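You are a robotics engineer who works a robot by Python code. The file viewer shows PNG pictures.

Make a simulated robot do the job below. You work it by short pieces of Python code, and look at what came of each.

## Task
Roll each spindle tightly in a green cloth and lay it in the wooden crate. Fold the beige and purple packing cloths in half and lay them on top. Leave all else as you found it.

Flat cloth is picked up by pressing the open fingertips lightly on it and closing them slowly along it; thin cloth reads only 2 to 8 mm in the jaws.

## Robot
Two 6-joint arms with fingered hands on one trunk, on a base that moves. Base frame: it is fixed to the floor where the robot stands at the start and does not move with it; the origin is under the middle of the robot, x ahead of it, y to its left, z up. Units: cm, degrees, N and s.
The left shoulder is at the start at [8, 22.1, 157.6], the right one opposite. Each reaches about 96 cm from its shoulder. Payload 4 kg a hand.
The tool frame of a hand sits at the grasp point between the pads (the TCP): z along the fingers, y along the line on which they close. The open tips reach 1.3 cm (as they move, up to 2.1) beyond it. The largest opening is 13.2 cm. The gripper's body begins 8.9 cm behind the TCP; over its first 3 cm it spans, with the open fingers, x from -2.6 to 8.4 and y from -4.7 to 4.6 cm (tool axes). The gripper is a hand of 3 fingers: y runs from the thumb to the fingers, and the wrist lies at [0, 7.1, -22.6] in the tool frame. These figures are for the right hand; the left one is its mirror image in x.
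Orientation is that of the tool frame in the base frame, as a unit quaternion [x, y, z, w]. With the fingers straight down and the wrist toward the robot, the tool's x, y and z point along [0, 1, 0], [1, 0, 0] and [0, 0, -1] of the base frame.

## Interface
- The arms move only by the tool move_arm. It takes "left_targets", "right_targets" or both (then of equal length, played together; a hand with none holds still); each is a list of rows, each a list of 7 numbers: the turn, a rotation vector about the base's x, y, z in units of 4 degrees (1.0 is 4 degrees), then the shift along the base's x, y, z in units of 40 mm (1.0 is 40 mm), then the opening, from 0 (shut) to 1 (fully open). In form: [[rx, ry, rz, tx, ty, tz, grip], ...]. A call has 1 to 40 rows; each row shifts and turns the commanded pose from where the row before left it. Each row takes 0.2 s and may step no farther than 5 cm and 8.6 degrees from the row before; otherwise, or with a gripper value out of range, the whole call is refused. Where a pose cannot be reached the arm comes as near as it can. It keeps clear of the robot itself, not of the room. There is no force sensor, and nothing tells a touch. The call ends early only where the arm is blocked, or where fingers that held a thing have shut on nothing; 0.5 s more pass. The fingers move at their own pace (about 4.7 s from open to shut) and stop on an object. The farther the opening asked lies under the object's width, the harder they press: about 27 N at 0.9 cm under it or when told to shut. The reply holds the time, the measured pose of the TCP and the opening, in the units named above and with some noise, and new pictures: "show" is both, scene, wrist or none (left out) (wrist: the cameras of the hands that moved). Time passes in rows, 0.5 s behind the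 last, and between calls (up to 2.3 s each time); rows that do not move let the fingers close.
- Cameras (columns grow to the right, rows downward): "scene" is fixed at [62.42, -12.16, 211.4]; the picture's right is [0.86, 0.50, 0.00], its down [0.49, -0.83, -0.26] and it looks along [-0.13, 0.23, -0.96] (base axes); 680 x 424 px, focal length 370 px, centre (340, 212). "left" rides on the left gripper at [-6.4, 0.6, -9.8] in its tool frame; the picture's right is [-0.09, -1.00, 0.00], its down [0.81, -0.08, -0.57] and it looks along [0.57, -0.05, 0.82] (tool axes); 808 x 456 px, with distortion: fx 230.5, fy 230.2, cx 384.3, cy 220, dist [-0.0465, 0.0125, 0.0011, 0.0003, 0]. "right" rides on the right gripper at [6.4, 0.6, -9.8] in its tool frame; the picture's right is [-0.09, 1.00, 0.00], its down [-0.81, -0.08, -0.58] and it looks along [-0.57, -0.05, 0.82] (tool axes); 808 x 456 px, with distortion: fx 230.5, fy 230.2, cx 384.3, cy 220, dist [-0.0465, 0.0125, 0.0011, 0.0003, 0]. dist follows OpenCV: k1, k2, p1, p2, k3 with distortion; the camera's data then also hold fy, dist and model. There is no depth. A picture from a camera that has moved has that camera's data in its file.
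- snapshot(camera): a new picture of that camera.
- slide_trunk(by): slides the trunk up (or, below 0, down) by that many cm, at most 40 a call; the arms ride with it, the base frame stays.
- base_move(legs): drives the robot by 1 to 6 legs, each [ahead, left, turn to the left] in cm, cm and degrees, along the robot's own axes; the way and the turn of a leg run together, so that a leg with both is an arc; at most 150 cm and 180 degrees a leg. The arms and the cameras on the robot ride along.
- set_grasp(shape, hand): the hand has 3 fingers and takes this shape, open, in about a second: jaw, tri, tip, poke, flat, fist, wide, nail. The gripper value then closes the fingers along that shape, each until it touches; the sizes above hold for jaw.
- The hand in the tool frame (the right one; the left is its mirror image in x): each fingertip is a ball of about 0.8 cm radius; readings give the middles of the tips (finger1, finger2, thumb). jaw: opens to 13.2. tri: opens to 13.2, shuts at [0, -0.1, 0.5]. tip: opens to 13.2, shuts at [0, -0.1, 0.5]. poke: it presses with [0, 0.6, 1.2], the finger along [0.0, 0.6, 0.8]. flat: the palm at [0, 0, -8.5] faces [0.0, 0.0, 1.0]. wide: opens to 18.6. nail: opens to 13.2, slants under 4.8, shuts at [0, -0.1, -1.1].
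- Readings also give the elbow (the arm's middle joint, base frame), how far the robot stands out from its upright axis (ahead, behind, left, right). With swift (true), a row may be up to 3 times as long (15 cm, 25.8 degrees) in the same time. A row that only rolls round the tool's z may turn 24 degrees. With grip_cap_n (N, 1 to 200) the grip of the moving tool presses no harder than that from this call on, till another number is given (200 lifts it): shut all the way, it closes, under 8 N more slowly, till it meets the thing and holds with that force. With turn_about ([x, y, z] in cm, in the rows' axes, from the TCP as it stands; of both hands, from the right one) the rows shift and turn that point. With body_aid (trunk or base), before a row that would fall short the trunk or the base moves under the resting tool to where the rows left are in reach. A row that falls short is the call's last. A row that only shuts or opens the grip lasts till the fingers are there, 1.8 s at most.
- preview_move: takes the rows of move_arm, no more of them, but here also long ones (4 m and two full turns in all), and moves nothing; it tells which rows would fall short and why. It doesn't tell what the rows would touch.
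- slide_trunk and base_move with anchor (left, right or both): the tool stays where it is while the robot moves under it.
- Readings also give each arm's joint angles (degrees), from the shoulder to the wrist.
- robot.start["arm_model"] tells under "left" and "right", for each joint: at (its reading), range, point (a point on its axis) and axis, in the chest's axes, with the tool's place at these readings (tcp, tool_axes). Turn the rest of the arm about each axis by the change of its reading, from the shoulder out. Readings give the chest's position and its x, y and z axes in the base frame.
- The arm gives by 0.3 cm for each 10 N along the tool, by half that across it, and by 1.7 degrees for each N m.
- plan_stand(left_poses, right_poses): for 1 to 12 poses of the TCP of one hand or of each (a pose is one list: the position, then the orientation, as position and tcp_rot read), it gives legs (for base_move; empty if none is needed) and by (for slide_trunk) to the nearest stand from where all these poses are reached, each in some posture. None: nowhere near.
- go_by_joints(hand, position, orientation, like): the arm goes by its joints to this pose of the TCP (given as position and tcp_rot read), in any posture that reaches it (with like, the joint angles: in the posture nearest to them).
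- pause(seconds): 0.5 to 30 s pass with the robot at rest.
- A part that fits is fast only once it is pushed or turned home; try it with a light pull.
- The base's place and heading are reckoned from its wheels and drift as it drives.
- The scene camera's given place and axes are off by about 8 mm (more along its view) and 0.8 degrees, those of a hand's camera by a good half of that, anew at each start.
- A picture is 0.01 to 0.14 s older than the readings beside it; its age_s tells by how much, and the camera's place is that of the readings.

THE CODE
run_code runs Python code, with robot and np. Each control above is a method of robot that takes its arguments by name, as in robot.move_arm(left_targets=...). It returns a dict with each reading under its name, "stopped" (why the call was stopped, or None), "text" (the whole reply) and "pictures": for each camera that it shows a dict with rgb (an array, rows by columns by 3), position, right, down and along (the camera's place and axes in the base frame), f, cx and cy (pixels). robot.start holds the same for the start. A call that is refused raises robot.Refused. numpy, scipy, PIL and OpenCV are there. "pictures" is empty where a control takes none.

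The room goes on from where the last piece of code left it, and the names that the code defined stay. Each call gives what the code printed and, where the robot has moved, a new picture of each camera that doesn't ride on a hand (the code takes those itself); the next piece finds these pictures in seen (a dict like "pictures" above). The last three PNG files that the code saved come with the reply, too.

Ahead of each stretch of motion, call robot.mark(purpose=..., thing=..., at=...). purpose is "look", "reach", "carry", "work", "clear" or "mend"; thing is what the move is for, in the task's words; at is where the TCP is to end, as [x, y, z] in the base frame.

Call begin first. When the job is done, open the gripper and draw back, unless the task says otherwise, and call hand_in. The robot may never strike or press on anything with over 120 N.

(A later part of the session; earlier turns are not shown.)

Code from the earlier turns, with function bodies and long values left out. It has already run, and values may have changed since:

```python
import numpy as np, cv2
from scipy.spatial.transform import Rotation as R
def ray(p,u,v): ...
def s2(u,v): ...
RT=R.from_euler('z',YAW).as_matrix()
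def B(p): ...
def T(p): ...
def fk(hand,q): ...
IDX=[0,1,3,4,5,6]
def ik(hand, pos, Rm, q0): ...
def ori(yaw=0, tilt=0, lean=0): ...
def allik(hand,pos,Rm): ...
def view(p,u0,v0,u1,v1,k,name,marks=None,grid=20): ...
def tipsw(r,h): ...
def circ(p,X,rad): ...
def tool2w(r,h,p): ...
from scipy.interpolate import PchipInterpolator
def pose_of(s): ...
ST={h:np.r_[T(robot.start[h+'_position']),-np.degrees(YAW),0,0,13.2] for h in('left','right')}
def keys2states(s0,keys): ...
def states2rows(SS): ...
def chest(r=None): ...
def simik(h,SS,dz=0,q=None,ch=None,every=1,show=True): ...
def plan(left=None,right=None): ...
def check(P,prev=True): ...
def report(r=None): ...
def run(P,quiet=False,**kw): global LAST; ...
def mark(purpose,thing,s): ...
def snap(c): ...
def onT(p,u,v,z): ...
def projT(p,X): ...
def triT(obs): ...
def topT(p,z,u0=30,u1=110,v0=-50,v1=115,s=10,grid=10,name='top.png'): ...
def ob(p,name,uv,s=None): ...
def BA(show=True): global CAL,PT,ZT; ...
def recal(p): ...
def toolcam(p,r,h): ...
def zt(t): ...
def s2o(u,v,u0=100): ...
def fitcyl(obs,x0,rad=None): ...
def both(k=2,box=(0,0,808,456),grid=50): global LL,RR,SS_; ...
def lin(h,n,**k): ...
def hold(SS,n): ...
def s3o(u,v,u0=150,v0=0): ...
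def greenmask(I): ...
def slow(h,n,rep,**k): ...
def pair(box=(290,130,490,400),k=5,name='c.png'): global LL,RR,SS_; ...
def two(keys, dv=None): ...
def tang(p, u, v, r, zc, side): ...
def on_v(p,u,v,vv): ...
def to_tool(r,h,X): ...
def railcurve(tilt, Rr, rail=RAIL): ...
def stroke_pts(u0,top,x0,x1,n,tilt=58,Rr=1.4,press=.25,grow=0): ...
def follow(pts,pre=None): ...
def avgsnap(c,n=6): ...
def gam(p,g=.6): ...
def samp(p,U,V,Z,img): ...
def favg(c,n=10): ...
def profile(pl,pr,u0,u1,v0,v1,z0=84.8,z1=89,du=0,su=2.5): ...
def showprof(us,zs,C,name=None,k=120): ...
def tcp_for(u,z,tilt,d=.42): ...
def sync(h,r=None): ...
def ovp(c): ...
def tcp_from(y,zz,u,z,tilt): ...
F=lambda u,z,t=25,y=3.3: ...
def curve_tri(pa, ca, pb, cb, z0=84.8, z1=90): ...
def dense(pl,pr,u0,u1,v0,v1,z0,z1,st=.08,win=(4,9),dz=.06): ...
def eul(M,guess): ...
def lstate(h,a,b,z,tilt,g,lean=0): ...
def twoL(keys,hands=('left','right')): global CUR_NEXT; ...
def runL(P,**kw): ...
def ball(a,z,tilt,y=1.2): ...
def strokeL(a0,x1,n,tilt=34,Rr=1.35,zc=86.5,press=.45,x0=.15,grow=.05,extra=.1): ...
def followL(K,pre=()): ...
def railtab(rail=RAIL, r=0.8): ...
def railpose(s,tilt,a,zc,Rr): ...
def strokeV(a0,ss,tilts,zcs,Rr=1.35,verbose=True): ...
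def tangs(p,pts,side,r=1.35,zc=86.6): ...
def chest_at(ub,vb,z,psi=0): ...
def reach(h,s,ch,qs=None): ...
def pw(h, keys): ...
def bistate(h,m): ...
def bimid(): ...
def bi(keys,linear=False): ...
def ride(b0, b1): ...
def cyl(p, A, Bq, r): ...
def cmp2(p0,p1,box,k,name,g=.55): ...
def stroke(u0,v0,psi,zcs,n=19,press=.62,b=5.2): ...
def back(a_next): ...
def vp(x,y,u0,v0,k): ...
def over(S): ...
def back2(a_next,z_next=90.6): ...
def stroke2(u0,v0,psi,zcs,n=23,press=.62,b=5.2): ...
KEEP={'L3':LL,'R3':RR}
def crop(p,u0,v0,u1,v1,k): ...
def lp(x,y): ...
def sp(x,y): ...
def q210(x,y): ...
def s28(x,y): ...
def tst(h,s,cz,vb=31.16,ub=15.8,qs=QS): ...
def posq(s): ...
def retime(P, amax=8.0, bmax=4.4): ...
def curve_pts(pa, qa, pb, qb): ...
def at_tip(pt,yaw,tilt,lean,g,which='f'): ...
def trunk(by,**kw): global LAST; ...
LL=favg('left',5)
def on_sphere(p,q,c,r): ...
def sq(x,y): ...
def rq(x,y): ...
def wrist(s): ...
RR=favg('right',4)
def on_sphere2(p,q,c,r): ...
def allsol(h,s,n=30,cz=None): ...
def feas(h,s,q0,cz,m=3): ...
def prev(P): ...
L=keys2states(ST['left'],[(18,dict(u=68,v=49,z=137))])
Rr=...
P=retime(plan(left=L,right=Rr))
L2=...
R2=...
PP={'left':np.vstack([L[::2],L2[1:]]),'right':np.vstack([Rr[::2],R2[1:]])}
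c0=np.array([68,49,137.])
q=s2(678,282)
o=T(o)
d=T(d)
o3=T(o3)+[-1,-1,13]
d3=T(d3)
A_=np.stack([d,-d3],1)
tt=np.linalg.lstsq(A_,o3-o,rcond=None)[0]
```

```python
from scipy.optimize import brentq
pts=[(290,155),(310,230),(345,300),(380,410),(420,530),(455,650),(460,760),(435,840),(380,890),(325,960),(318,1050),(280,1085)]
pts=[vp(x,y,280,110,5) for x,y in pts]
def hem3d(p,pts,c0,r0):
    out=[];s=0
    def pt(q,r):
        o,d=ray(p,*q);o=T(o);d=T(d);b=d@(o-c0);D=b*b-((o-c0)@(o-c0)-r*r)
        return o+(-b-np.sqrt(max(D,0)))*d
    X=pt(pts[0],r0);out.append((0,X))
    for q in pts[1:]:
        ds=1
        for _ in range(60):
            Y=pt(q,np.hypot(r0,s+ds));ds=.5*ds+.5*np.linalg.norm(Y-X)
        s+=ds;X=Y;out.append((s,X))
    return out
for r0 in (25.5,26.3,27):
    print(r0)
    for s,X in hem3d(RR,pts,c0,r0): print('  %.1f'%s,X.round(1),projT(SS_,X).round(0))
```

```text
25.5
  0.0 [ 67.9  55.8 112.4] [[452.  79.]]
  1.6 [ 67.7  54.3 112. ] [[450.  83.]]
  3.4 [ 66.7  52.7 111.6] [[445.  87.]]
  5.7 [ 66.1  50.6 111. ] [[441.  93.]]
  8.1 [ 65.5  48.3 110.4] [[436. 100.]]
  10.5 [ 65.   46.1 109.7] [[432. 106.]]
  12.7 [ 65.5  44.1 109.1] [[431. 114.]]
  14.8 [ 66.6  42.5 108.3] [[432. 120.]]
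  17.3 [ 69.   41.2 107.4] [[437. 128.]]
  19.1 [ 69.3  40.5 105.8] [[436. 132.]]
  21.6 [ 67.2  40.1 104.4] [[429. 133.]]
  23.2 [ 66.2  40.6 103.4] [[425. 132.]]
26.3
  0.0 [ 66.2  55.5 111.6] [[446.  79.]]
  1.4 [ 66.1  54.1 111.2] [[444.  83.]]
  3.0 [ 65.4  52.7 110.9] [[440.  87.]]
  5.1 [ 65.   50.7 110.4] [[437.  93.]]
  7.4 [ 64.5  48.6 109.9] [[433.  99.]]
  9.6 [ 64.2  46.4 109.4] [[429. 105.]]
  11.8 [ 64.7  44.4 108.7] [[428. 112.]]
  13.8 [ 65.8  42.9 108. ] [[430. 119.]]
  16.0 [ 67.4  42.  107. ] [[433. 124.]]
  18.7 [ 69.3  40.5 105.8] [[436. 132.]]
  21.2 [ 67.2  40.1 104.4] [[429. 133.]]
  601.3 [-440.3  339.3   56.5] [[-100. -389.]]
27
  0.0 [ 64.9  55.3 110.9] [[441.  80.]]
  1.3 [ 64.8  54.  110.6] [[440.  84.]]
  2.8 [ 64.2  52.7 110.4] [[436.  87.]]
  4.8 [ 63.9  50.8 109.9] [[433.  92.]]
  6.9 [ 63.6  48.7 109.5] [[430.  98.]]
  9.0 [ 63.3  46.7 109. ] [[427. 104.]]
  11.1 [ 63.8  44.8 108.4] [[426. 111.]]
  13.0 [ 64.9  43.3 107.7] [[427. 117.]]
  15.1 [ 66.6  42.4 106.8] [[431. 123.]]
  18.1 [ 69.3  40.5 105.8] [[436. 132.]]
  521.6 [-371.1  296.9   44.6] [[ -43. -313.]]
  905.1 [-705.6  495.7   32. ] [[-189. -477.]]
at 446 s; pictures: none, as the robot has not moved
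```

```python
for q in [(250,345),(232,390),(195,470),(183,540),(183,620),(176,716)]:
    o,d=ray(RR,*s2(*q));o=T(o);d=T(d)
    print(q)
    for r in (38,41,44,47,50):
        X=on_sphere2(RR,s2(*q),c0,r)
        if isinstance(X,list): print('   ',r,X[0],projT(SS_,X[0]).round(0))
        else: print('   ',r,X)
view(RR,60,120,400,380,4,'r.png',grid=20)
```

```text
(250, 345)
    38 ('closest', np.float64(39.8), array([58. , 55.8, 99.1]))
    41 [ 48.8  53.2 101. ] [[386.  87.]]
    44 [ 40.4  50.7 102.8] [[361.  82.]]
    47 [ 34.5  49.  104. ] [[343.  79.]]
    50 [ 29.5  47.6 105.1] [[327.  75.]]
(232, 390)
    38 ('closest', np.float64(40.3), array([56.7, 54.9, 98.8]))
    41 [ 49.3  53.1 100.7] [[387.  89.]]
    44 [ 39.9  50.9 103.2] [[360.  81.]]
    47 [ 33.8  49.5 104.8] [[341.  75.]]
    50 [ 28.7  48.3 106.1] [[325.  71.]]
(195, 470)
    38 ('closest', np.float64(40.9), array([54. , 53.5, 98.8]))
    41 [51.6 53.2 99.7] [[394.  92.]]
    44 [ 38.8  51.3 104.1] [[357.  77.]]
    47 [ 32.4  50.4 106.4] [[338.  69.]]
    50 [ 27.1  49.6 108.2] [[322.  62.]]
(183, 540)
    38 ('closest', np.float64(41.2), array([52.3, 52.8, 99.1]))
    41 ('closest', np.float64(41.2), array([52.3, 52.8, 99.1]))
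    44 [ 38.1  51.9 104.9] [[356.  73.]]
    47 [ 31.4  51.5 107.6] [[337.  63.]]
    50 [ 26.2  51.2 109.7] [[321.  54.]]
(183, 620)
    38 ('closest', np.float64(41.4), array([50.8, 52.2, 99.4]))
    41 ('closest', np.float64(41.4), array([50.8, 52.2, 99.4]))
    44 [ 37.4  52.8 105.6] [[355.  69.]]
    47 [ 30.7  53.1 108.7] [[336.  56.]]
    50 [ 25.4  53.3 111.2] [[321.  45.]]
(176, 716)
    38 ('closest', np.float64(41.6), array([ 48.9,  52. , 100.1]))
    41 ('closest', np.float64(41.6), array([ 48.9,  52. , 100.1]))
    44 [ 36.5  54.  106.7] [[354.  63.]]
    47 [ 29.8  55.1 110.2] [[336.  47.]]
    50 [ 24.7  55.9 113. ] [[322.  34.]]
at 446 s; pictures: r.png
```

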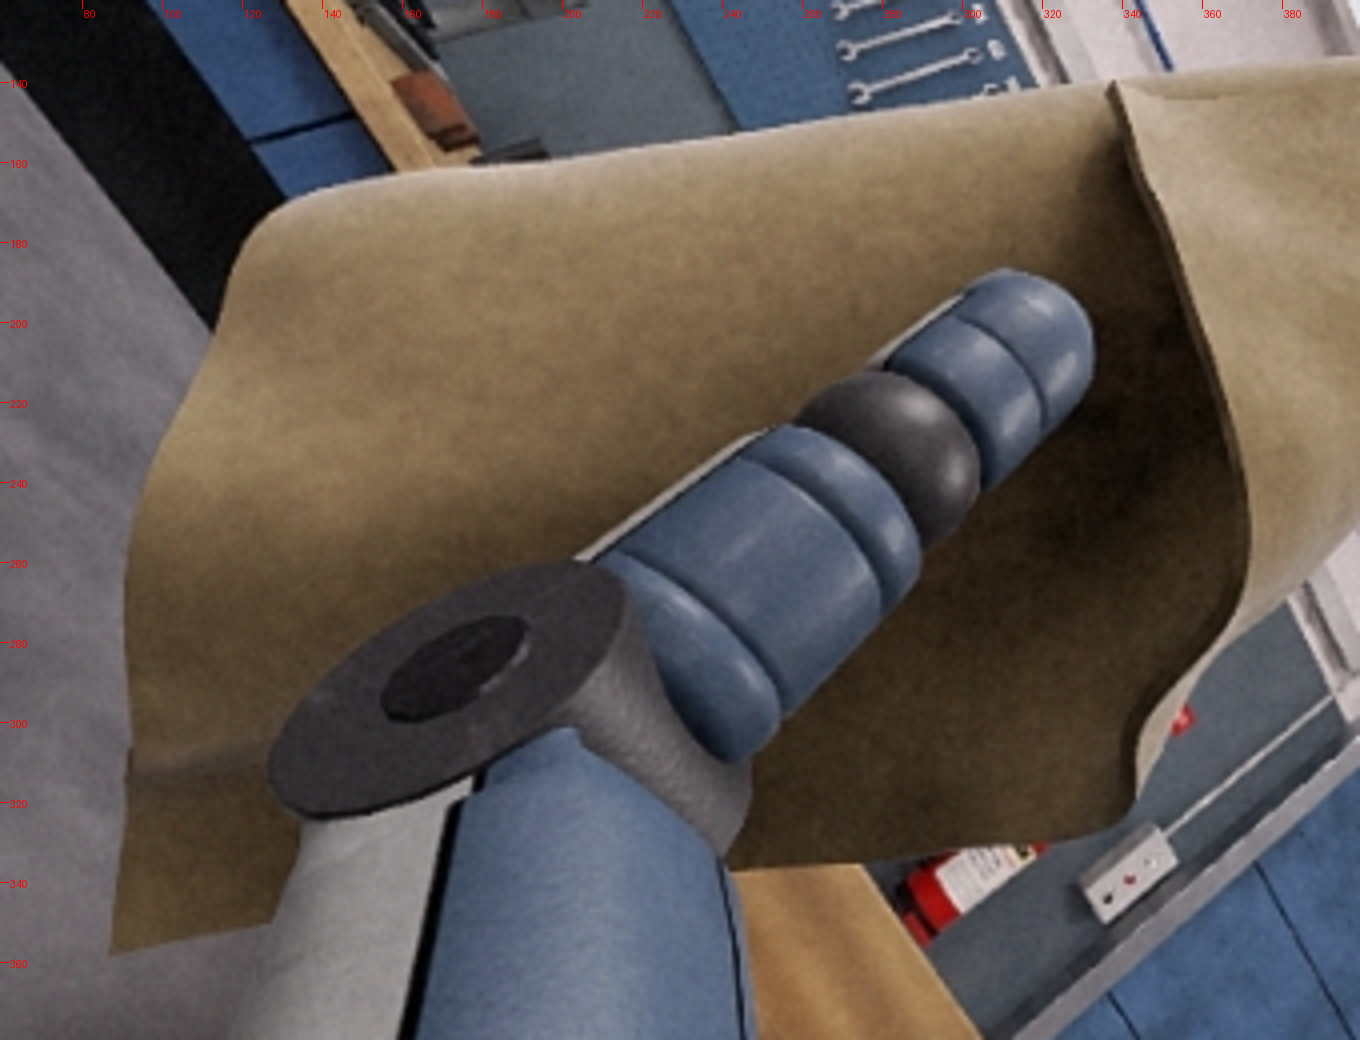

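```python
P=retime(plan(right=[(8,dict(u=59.5,v=50.3,z=108.3,yaw=8,tilt=133,lean=18))]));print(check(P,False),prev(P))
mark('reach','beige packing cloth, second corner',P['right'][-1])
run(P)
both(2)
view(SS_,380,50,500,160,9,'s.png',grid=10)
```

```text
right 8 rows, max turn 5.1, max shift 0.9
right ik err max 0.00 at 4 min [ -70.    8.   33. -123.  -68.  118.] max [ -66.   17.   43. -114.  -56.  142.] step [1. 2. 2. 2. 2. 5.] end [ -66.   17.   33. -114.  -68.  118.]
True ['every row is in reach']
left cmd [ 68.  49. 137. -50.  80.  12.   0.] off [-0.    0.06 -0.05] [-0.1 -0.  -0.1] w 0.43 tips [[-1.22, 0.69, 0.32], [1.13, 0.7, 0.38], [-0.07, -0.51, 0.11]] q [-31.2, 0.2, 140.8, -61.6, -107.6, -24.9]
right cmd [ 59.5  50.3 108.3   8.  133.   18.    5. ] off [-0.14 -0.08 -0.12] [-0.3  0.3  0.3] w 5.07 tips [[1.17, 3.36, 0.5], [-1.2, 3.28, 0.59], [-0.05, -3.55, 0.39]] q [-66.6, 15.3, 35.3, -113.6, -67.8, 116.5]
t 451.0 chest [10.93, 33.55, 158.46] base [10.54, 33.18, 9.3]
at 451 s; pictures: scene, r.png, l.png, s.png
```

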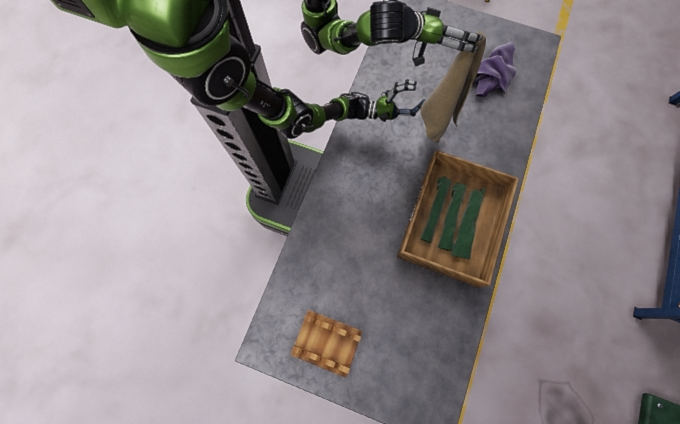

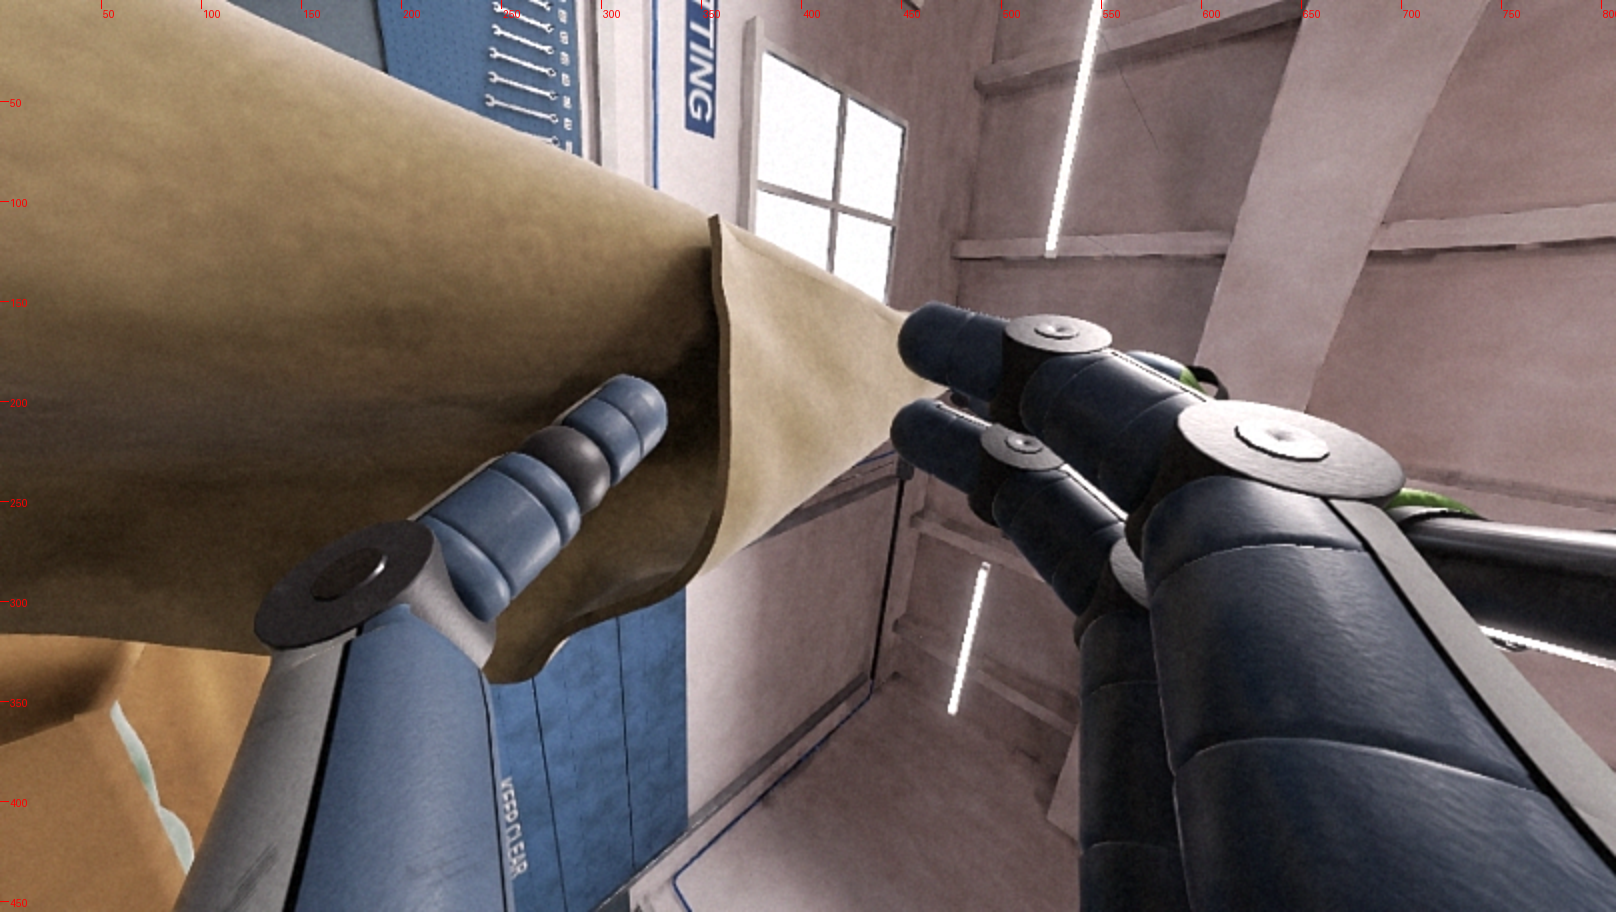

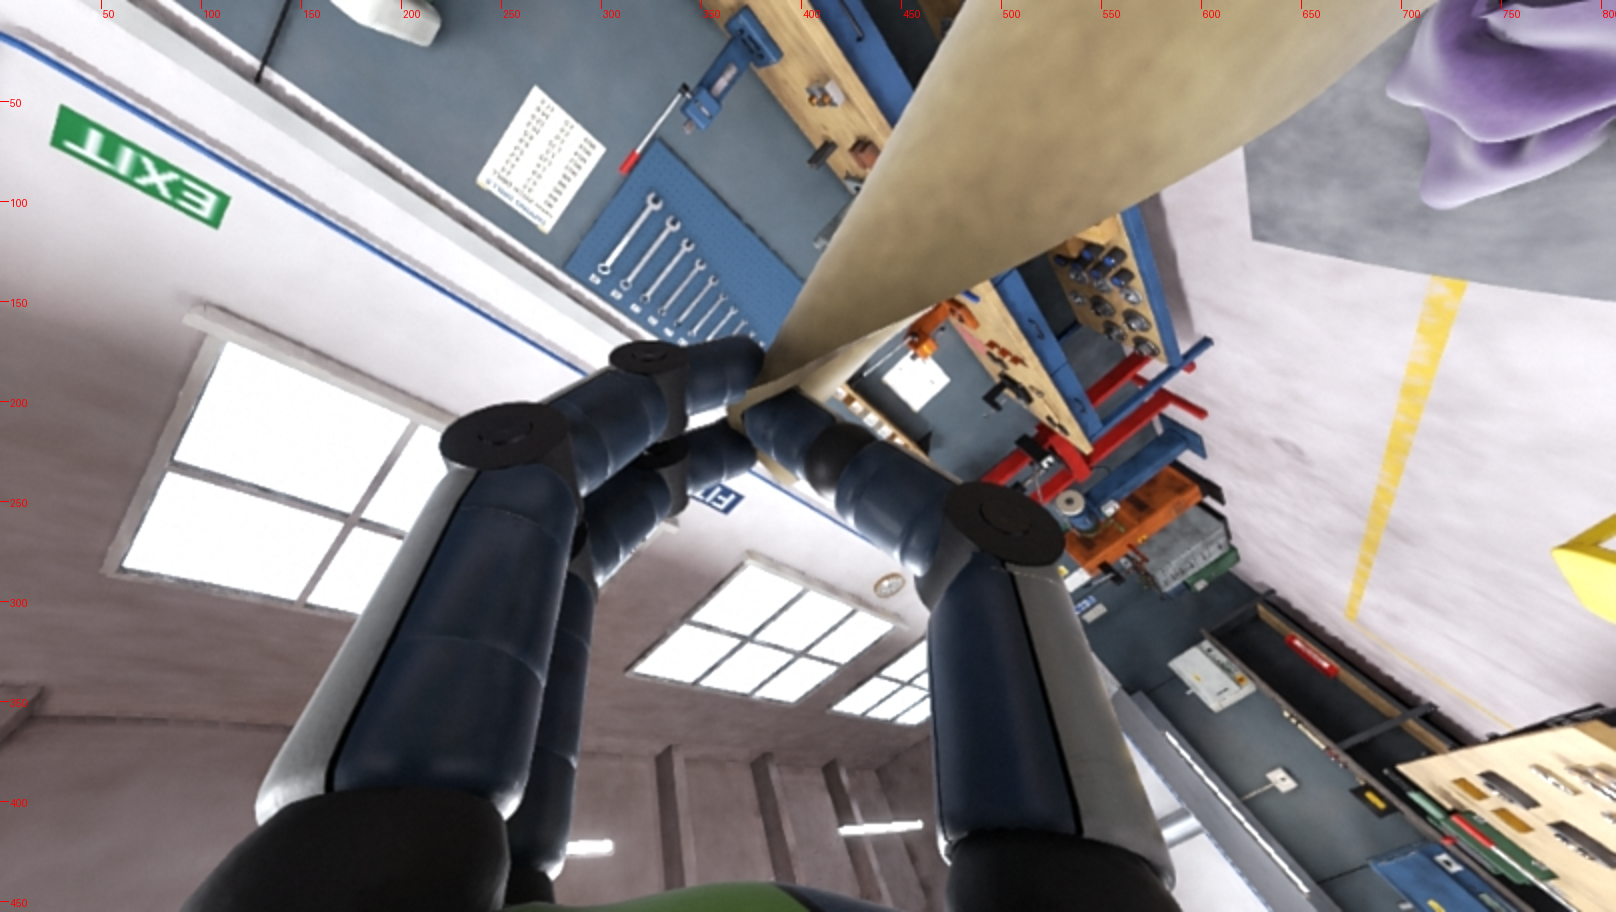

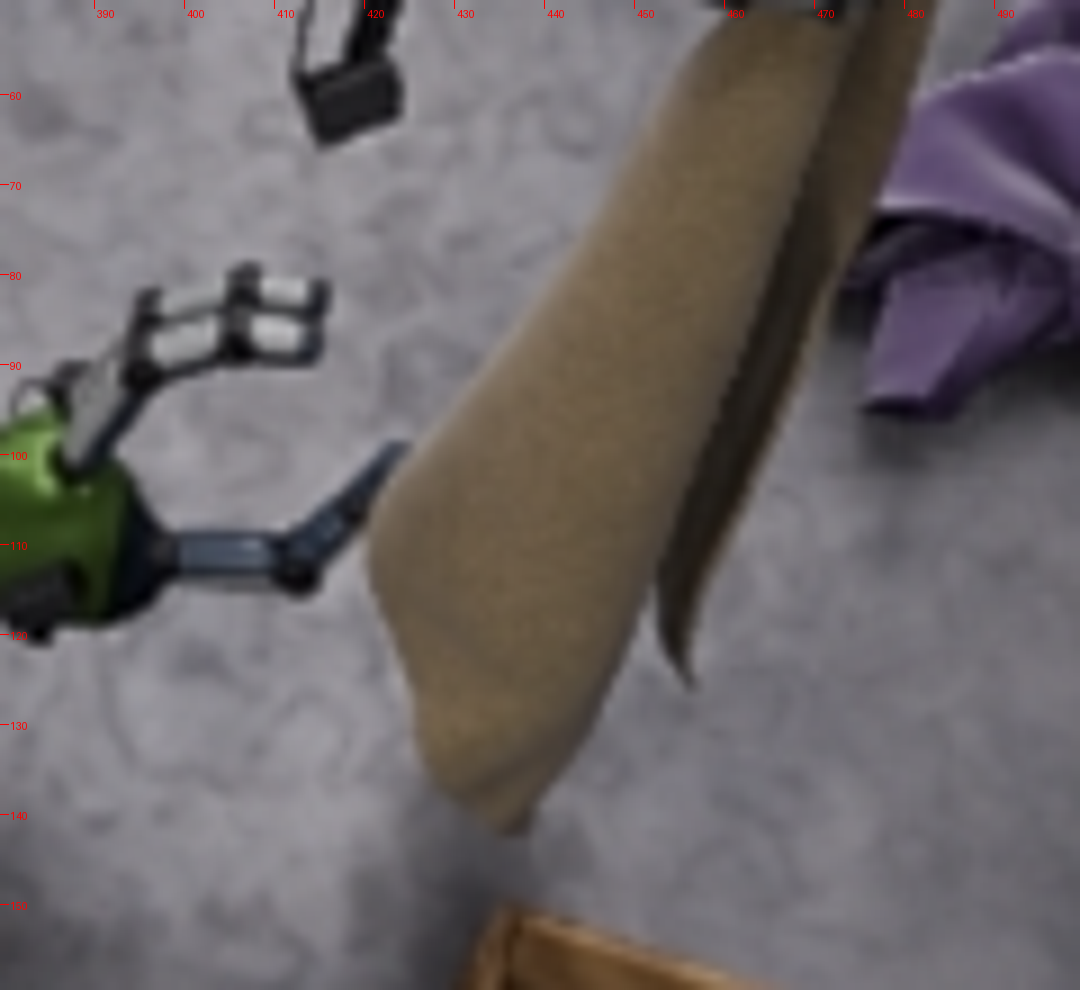

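```python
KEEP['H6']=RR
print(triT([(KEEP['H5'],*vp(290,155,280,110,5)),(RR,*s2(714,217))]))
qb=[s2(*q) for q in [(714,217),(716,280),(723,320),(725,400),(724,470),(716,530),(695,570),(660,595),(610,610),(565,632),(545,665),(520,682)]]
curve_pts(KEEP['H5'],pts,RR,qb)
# inner fold silhouette planes
for p,qs in((KEEP['H5'],[(260,340),(660,283)]),(RR,[(240,0),(700,207)])):
    for q in qs:
        o,d=ray(p,*s2(*q));print(T(o).round(1),T(d).round(3),(T(o)+T(d)*(68-T(o)[0])/T(d)[0]).round(1))
view(RR,280,80,480,320,5,'r.png',grid=20)
```

```text
(array([ 67.44,  55.56, 112.21]), [0.13, 0.13])
[337.6 140.6] (array([ 67.44,  55.56, 112.21]), [0.13, 0.13]) 0.0
[341.6 155.6] (array([ 65.98,  54.14, 111.18]), [0.02, 0.02]) 0.5
[348.6 169.6] (array([ 65.53,  52.71, 111.  ]), [0.0, 0.0]) 1.3
[355.6 191.6] (array([ 63.65,  50.8 , 109.81]), [0.03, 0.03]) 2.5
[363.6 215.6] (array([ 62.62,  48.93, 109.06]), [0.01, 0.01]) 3.4
[370.6 239.6] (array([ 62.01,  47.16, 108.45]), [0.01, 0.01]) 4.5
[371.6 261.6] (array([ 61.74,  45.69, 107.6 ]), [0.01, 0.01]) 5.7
[366.6 277.6] (array([ 62.66,  44.42, 106.97]), [0.0, 0.0]) 6.9
[355.6 287.6] (array([ 63.65,  43.8 , 106.05]), [0.01, 0.01]) 7.8
[344.6 301.6] (array([ 64.87,  42.76, 104.95]), [0.01, 0.01]) 9.0
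[343.2 319.6] (array([ 66.21,  40.68, 104.3 ]), [0.01, 0.01]) 10.3
[335.6 326.6] (array([ 65.56,  41.05, 103.5 ]), [0.17, 0.17]) 11.0
[ 46.2  52.4 101.6] [ 0.943  0.274 -0.187] [68.  58.7 97.2]
[ 46.2  52.4 101.6] [0.898 0.147 0.416] [ 68.   56.  111.7]
[ 52.8  52.5 101. ] [ 0.944  0.33  -0.01 ] [ 68.   57.8 100.9]
[ 52.8  52.5 101. ] [0.799 0.175 0.575] [ 68.   55.8 112. ]
at 451 s; pictures: r.png
```

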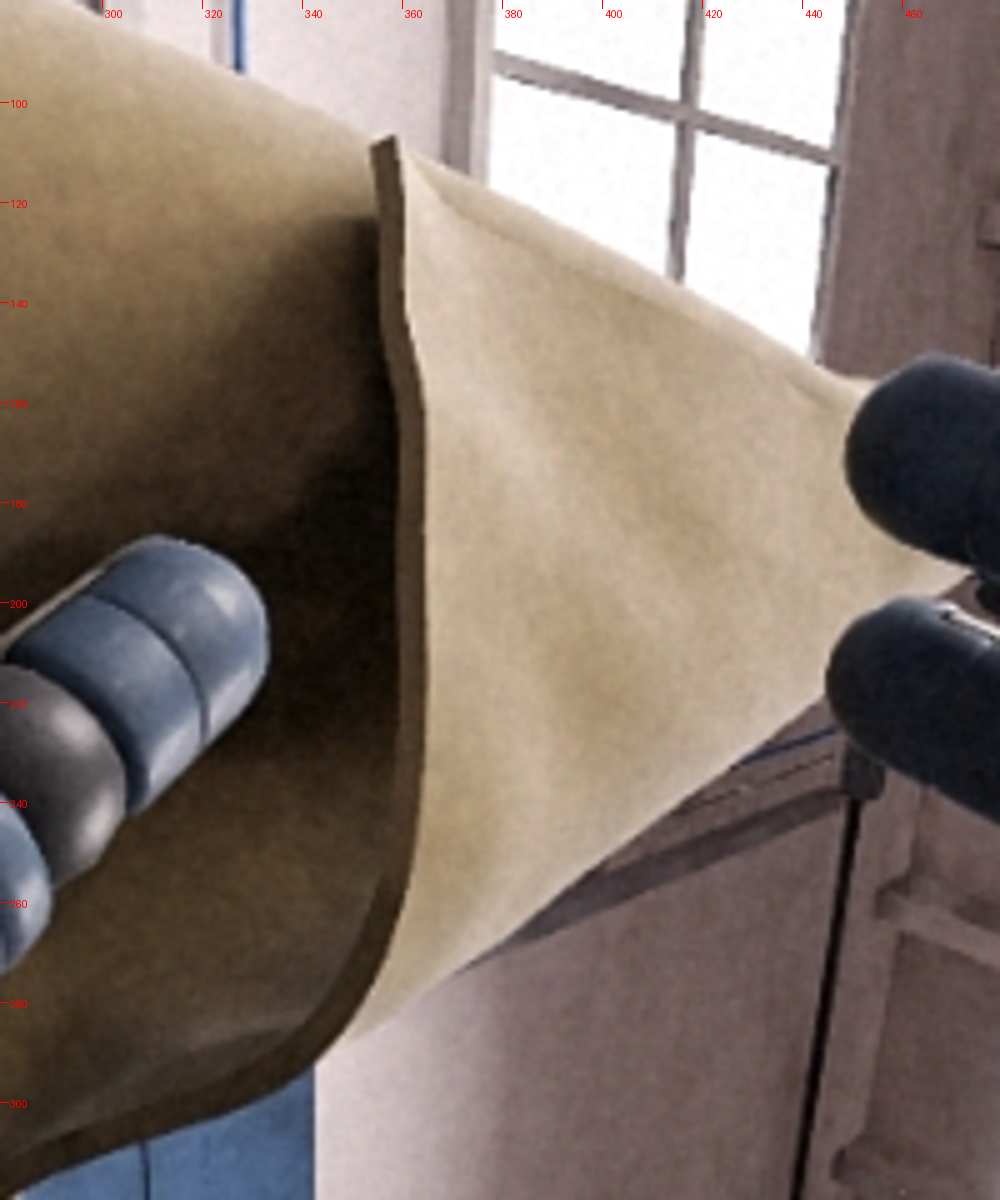

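```python
from scipy.spatial.transform import Slerp
s1=at_tip([65.5,49.9,108.2],14,133,18,5,'t');s2_=at_tip([66.7,52.4,112.9],18,133,18,5,'t')
print(s1.round(1),s2_.round(1),wrist(s2_))
P=retime(plan(right=[(4,s1),(6,s2_)]));print(check(P,False),prev(P))
# later orientation path
def Rz_(a): return R.from_euler('z',a,degrees=True).as_matrix()
def Ry_(a): return R.from_euler('y',-a,degrees=True).as_matrix()
def ikpath(h,poses,q,cz=None,ch=None):
    c,A=ch or chest()
    if cz: c=np.r_[c[:2],cz]
    out=[]
    for p,M in poses:
        q,e=ik(h,A.T@(B(p)-c),A.T@RT@M,q);out.append(np.r_[q[IDX],e])
    return np.array(out),q
def interp(keys):
    # keys: (n,p,M)
    ts=np.cumsum([k[0] for k in keys]);t=np.arange(ts[0],ts[-1]+1)
    Ps=PchipInterpolator(ts,np.array([k[1] for k in keys],float))(t);Ms=Slerp(ts,R.from_matrix([k[2] for k in keys]))(t).as_matrix()
    return list(zip(Ps,Ms))
q0=simik('right',P['right'],show=False)
for az in (60,90,120,140):
    ks=[(0,s2_[:3],ori(*s2_[3:6])),(20,[56,19,124],Ry_(40)@Rz_(az)@ori(0,55,0)),(8,[64,19,106],Ry_(10)@Rz_(az)@ori(0,55,0)),(8,[42,19,88],Rz_(az)@ori(0,55,0))]
    Q,_=ikpath('right',interp(ks),q0);print(az);print(Q[::4].round(1))
```

```text
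[ 62.8  50.6 110.2  14.  133.   18.    5. ] [ 64.   53.3 114.8  18.  133.   18.    5. ] [ 43.2  48.4 104.6]
right 10 rows, max turn 2.0, max shift 1.3
right ik err max 0.00 at 0 min [ -66.   17.   32. -115.  -68.   98.] max [ -62.   19.   44. -110.  -67.  118.] step [1. 1. 3. 1. 0. 3.] end [ -63.   18.   44. -110.  -67.   98.]
True ['every row is in reach']
60
[[ -63.    17.9   44.1 -109.5  -67.2   98.     0. ]
 [ -59.4  -11.8   94.3  -91.2  -52.8   66.2    0. ]
 [ -48.1  -29.9  118.6  -71.5  -39.5   41.2    0. ]
 [ -22.9  -40.4  132.7  -21.7  -26.2  -15.9    0. ]
 [   3.6  -40.7  140.5   22.7  -45.   -70.     0. ]
 [  11.7  -35.1  145.    23.1  -66.5  -76.8    0. ]
 [   8.1  -23.3  134.1   17.2  -80.4  -68.8    0. ]
 [   6.1  -12.4  112.2   14.7  -83.8  -66.2    0. ]
 [   7.1  -18.9  103.8   14.9  -74.5  -69.8    0. ]
 [  15.3  -33.7   97.6   16.6  -61.   -82.5    0. ]]
90
[[ -63.    17.9   44.1 -109.5  -67.2   98.     0. ]
 [ -56.6  -13.8   97.   -91.1  -47.    60.1    0. ]
 [ -38.1  -31.8  122.1  -56.9  -26.9   14.7    0. ]
 [  -6.   -37.5  135.9   20.9  -35.7  -76.8    0. ]
 [  13.3  -30.8  142.5   30.3  -66.7  -98.4    0. ]
 [  14.   -20.4  145.    23.4  -88.5 -101.8    0. ]
 [  10.2  -10.3  129.3   19.   -96.4  -97.1    0. ]
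 [   8.    -1.1  103.2   16.2  -94.1  -96.5    0. ]
 [   9.1   -8.    95.6   15.6  -85.2 -100.2    0. ]
 [  15.4  -23.8   92.5   15.1  -73.3 -109.8    0. ]]
120
[[ -63.    17.9   44.1 -109.5  -67.2   98.     0. ]
 [ -53.5  -15.6   99.4  -91.   -40.9   54.     0. ]
 [ -28.   -31.9  125.1  -22.6  -20.2  -31.5    0. ]
 [   2.4  -31.2  138.1   30.8  -52.6 -102.3    0. ]
 [  12.5  -19.2  142.9   28.2  -83.8 -114.8    0. ]
 [   7.    -6.4  142.8   17.  -104.9 -122.1    0. ]
 [   5.3    1.2  123.    15.1 -107.5 -120.9    0. ]
 [   4.3    9.5   92.6   13.3 -100.5 -122.3    0. ]
 [   4.7    2.6   85.5   12.8  -91.7 -124.8    0. ]
 [   7.   -14.3   85.7   12.2  -80.7 -129.5    0. ]]
140
[[ -63.    17.9   44.1 -109.5  -67.2   98.     0. ]
 [ -51.2  -16.5  100.7  -91.1  -36.7   50.     0. ]
 [ -22.1  -31.   126.6    3.2  -22.1  -65.     0. ]
 [   4.3  -26.   139.    31.7  -62.4 -112.7    0. ]
 [   9.   -11.8  142.4   25.1  -93.  -124.8    0. ]
 [  -0.1    0.9  140.5   10.1 -112.7 -136.5    0. ]
 [   0.1    7.2  118.8   10.3 -112.4 -136.6    0. ]
 [   0.2   15.4   85.9    9.9 -102.7 -138.4    0. ]
 [   0.1    8.4   78.9    9.7  -93.9 -139.9    0. ]
 [  -0.1   -8.9   81.     9.8  -83.7 -141.4    0. ]]
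at 451 s; pictures: scene
```

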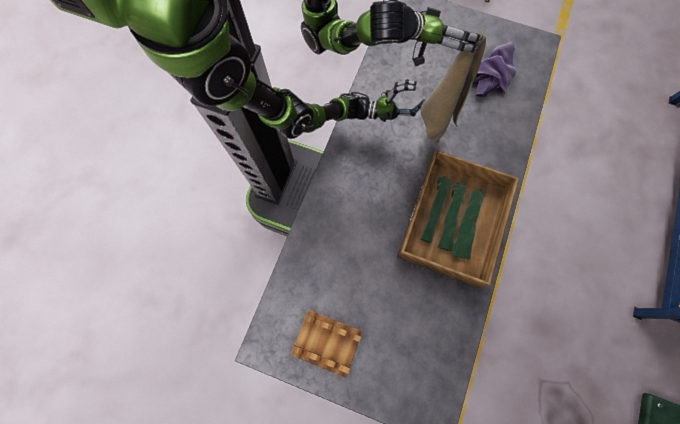

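```python
mark('reach','beige packing cloth, second corner',P['right'][-1])
run(P)
both(2)
view(RR,280,100,500,320,5,'r5.png',grid=20)
view(SS_,380,30,500,160,8,'s.png',grid=10)
view(RR,0,0,808,456,2,'r.png',grid=50)
```

```text
left cmd [ 68.  49. 137. -50.  80.  12.   0.] off [-0.01  0.06 -0.05] [-0.1 -0.  -0.1] w 0.43 tips [[-1.22, 0.69, 0.32], [1.13, 0.7, 0.38], [-0.07, -0.51, 0.11]] q [-31.2, 0.2, 140.8, -61.6, -107.6, -24.9]
right cmd [ 63.99  53.27 114.77  18.   133.    18.     5.  ] off [-0.13 -0.07 -0.09] [-0.2  0.1  0.3] w 5.07 tips [[1.17, 3.36, 0.5], [-1.2, 3.28, 0.59], [-0.05, -3.55, 0.39]] q [-63.3, 16.8, 45.9, -109.3, -67.0, 97.1]
t 453.5 chest [10.94, 33.56, 158.46] base [10.54, 33.18, 9.3]
at 454 s; pictures: scene, r5.png, s.png, r.png
```

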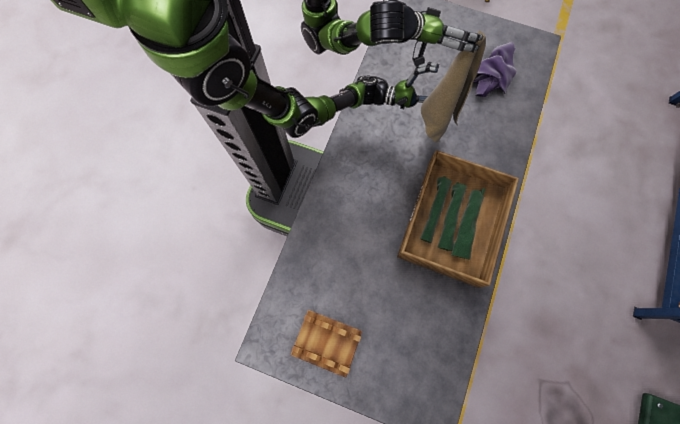

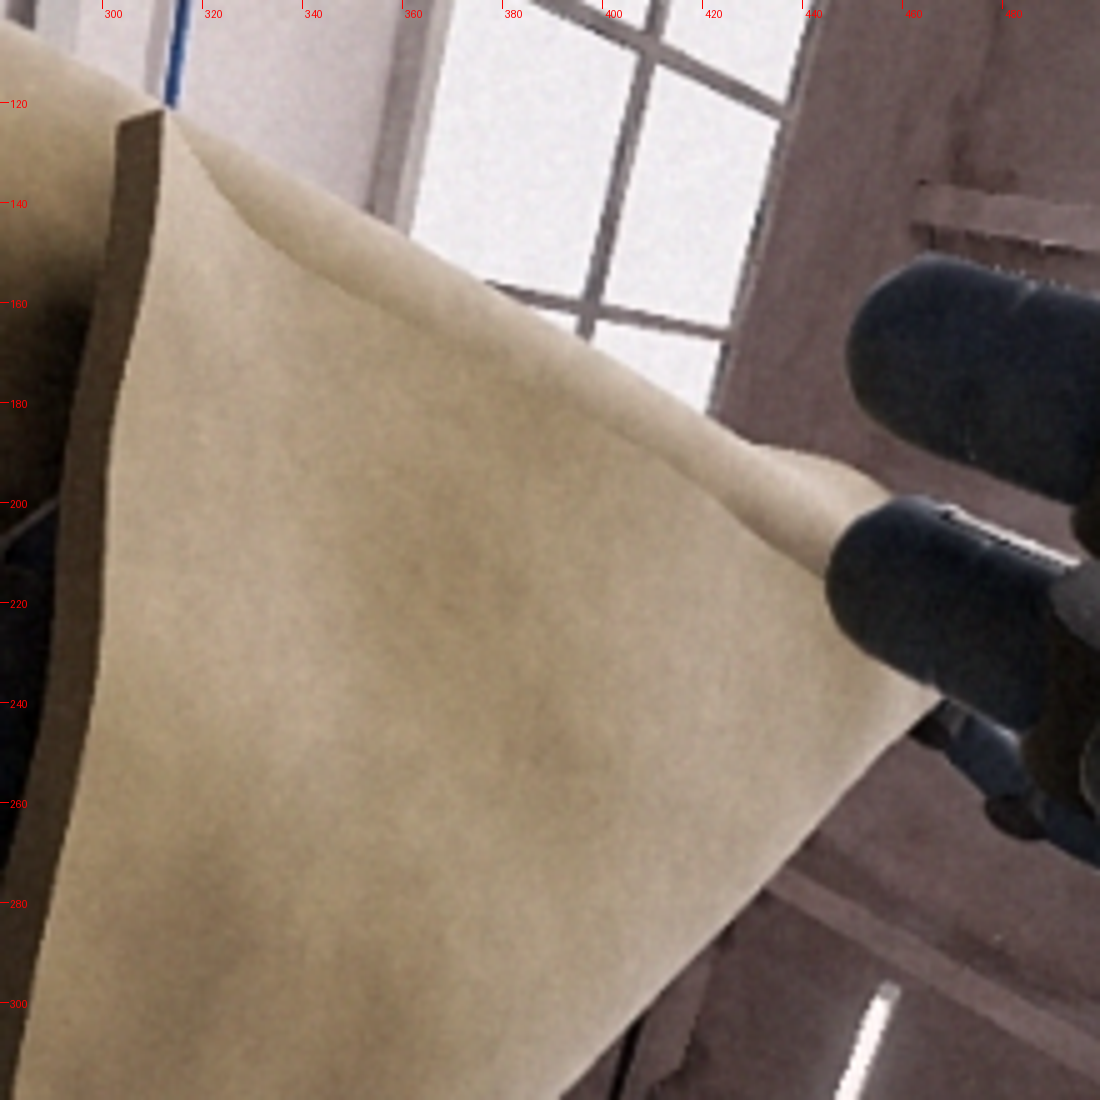

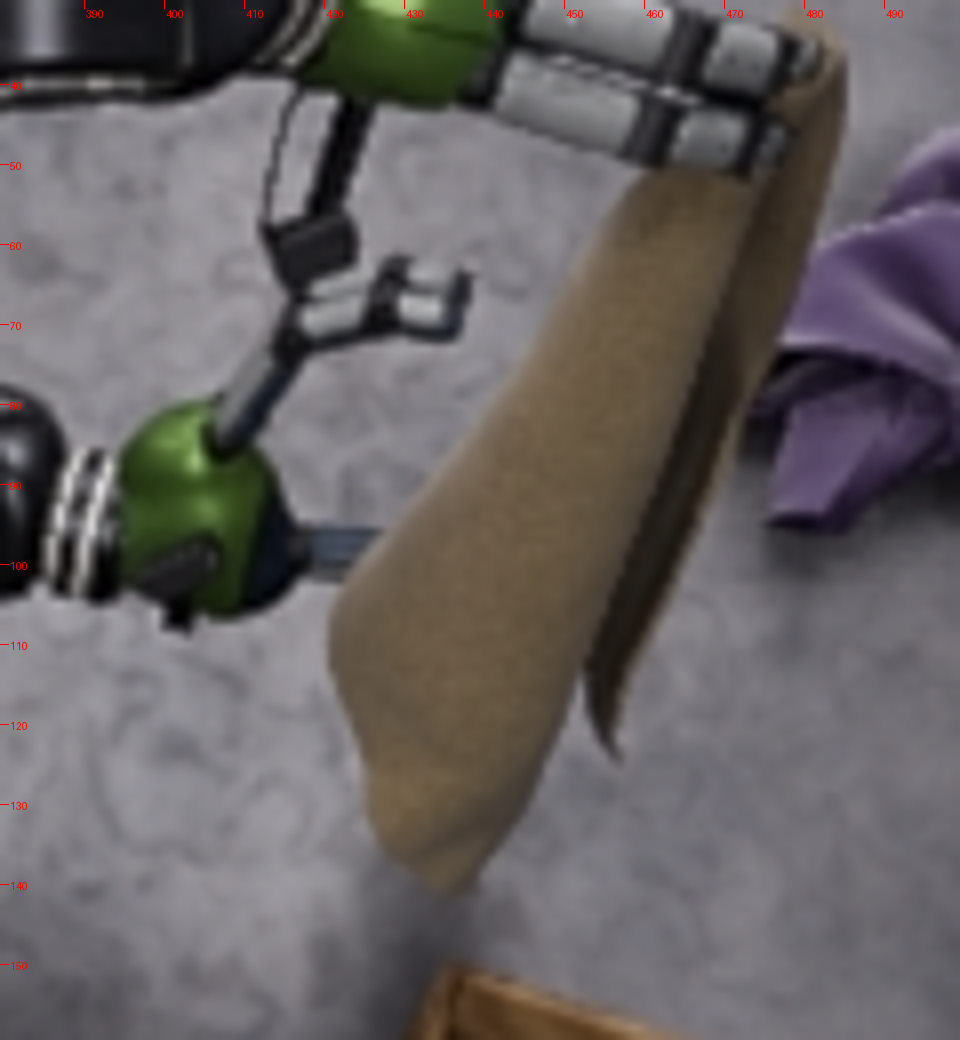

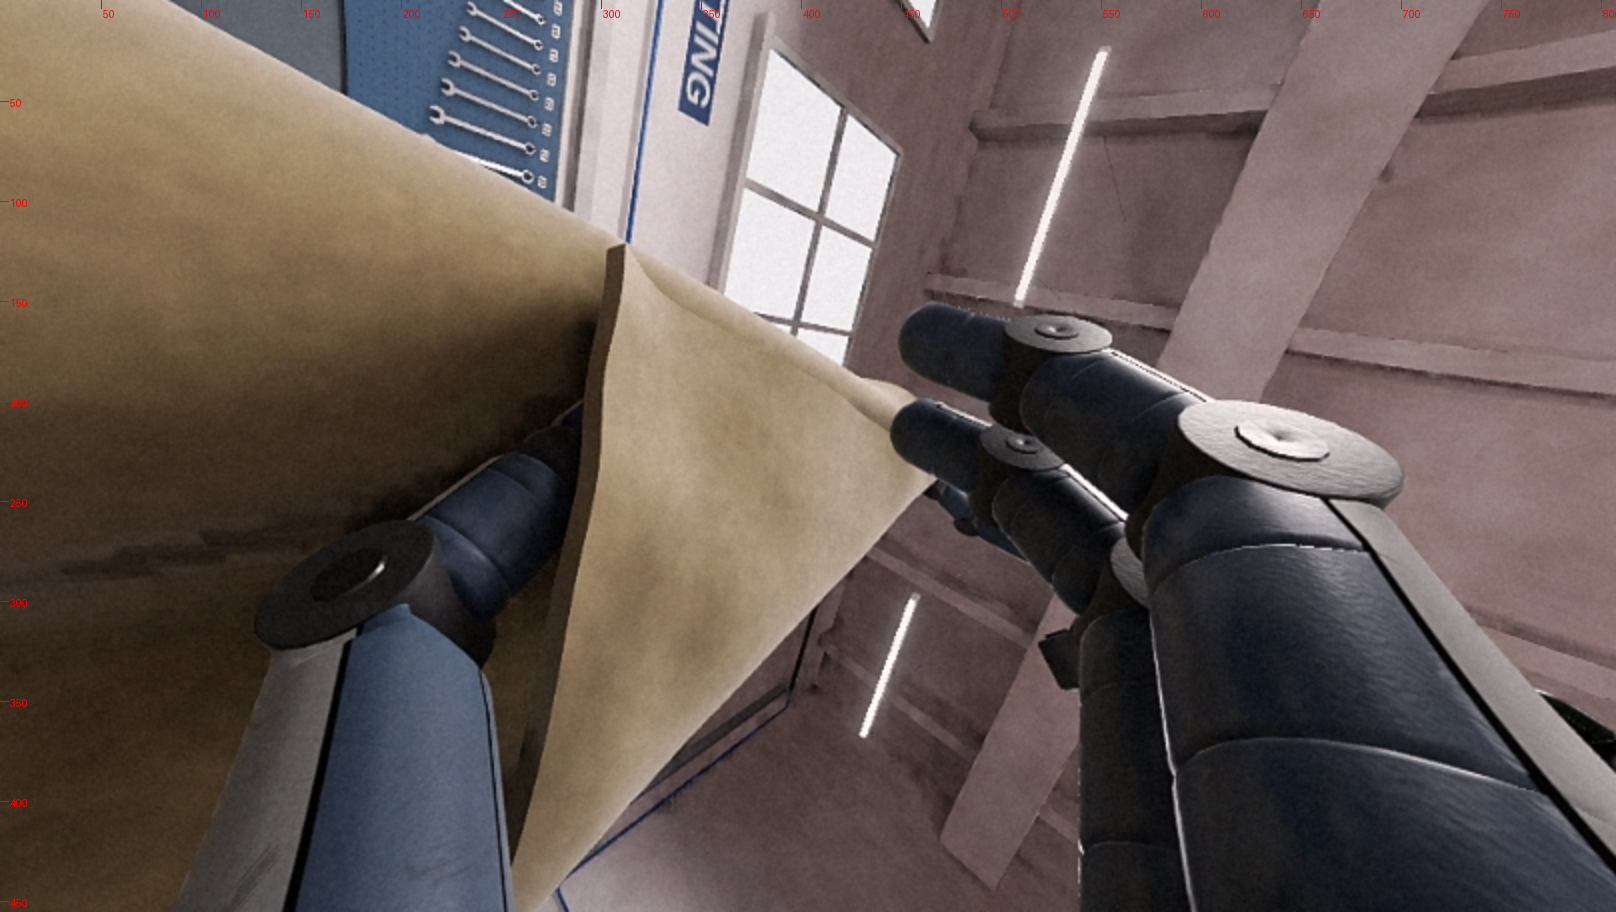

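```python
KEEP['H7']=RR
print(triT([(KEEP['H6'],*vp(386,140,280,80,5)),(RR,*vp(140,116,280,100,5))]))
M=ori(*ST['right'][3:6]);th=ST['right'][:3]+M@[0,-3.5,.4];print(th.round(2),M.round(2))
c,e=triT([(KEEP['H6'],*vp(386,140,280,80,5)),(RR,*vp(140,116,280,100,5))]);print('corner in tool frame rel thumb',(M.T@(c-th)).round(2))
qa=[vp(x,y,280,80,5) for x,y in [(390,250),(395,320),(410,400),(410,500),(412,600),(410,700),(405,800)]]
qb=[vp(x,y,280,100,5) for x,y in [(140,116),(135,220),(110,330),(88,440),(80,560),(72,680),(50,800),(25,920),(0,1080)]]
curve_pts(KEEP['H6'],qa,RR,qb)
```

```text
(array([ 68.37,  55.76, 112.82]), [0.14, 0.14])
[ 66.79  52.36 112.82] [[-0.   -0.72  0.7 ]
 [ 0.9   0.29  0.31]
 [-0.43  0.63  0.65]]
corner in tool frame rel thumb [ 3.07 -0.14  2.15]
[357.6 129.6] (array([ 66.56,  53.86, 111.66]), [0.0, 0.0]) 2.3
[358.6 143.6] (array([ 65.94,  52.89, 111.29]), [0.0, 0.0]) 3.5
[361.6 159.6] (array([ 64.97,  51.87, 110.81]), [0.0, 0.0]) 5.0
[361.6 179.6] (array([ 64.29,  50.66, 110.3 ]), [0.0, 0.0]) 6.8
[362.  199.6] (array([ 63.92,  49.47, 110.04]), [0.03, 0.03]) 8.0
[361.6 219.6] (array([ 65.59,  47.63, 111.14]), [0.25, 0.25]) 8.0
[360.6 239.6] (array([ 67.84,  45.14, 112.57]), [0.54, 0.54]) 8.0
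at 454 s; pictures: none, as the robot has not moved
```

```python
thp=np.array([67.1,53.2,113.8])
S=[ST['right'].copy()]
for i,g in enumerate(np.linspace(5,.6,10)[1:]):
    w=min(1,(i+1)/3);S.append(at_tip(th*(1-w)+thp*w,18,133,18,g,'t'))
for i in range(3):
    s=S[-1].copy();s[6]=0;S.append(s)
P={'right':np.array(S)};print(check(P,False),prev(P))
mark('reach','beige packing cloth, second corner',S[-1])
run(P,grip_cap_n=15)
both(2)
view(RR,280,100,500,320,5,'r5.png',grid=20)
```

```text
right 12 rows, max turn 0.0, max shift 0.4
right ik err max 0.00 at 9 min [ -63.   18.   37. -112.  -67.   98.] max [ -61.   21.   44. -109.  -66.  102.] step [0. 1. 1. 0. 0. 1.] end [ -61.   21.   37. -112.  -67.  102.]
True ['every row is in reach']
left cmd [ 68.  49. 137. -50.  80.  12.   0.] off [ 0.    0.08 -0.06] [-0.1 -0.  -0.1] w 0.43 tips [[-1.22, 0.69, 0.32], [1.13, 0.7, 0.38], [-0.07, -0.51, 0.11]] q [-31.2, 0.1, 140.8, -61.6, -107.6, -24.9]
right cmd [ 65.97  53.42 114.28  18.   133.    18.     0.  ] off [-0.13  0.   -0.  ] [-0.2  0.1  0.3] w 0.47 tips [[1.2, 0.79, 0.37], [-1.21, 0.82, 0.32], [0.06, -0.69, 0.21]] q [-61.2, 20.2, 39.9, -111.7, -66.2, 100.6]
t 456.7 chest [10.95, 33.57, 158.46] base [10.54, 33.18, 9.3]
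at 457 s; pictures: scene, r.png, l.png, r5.png
```

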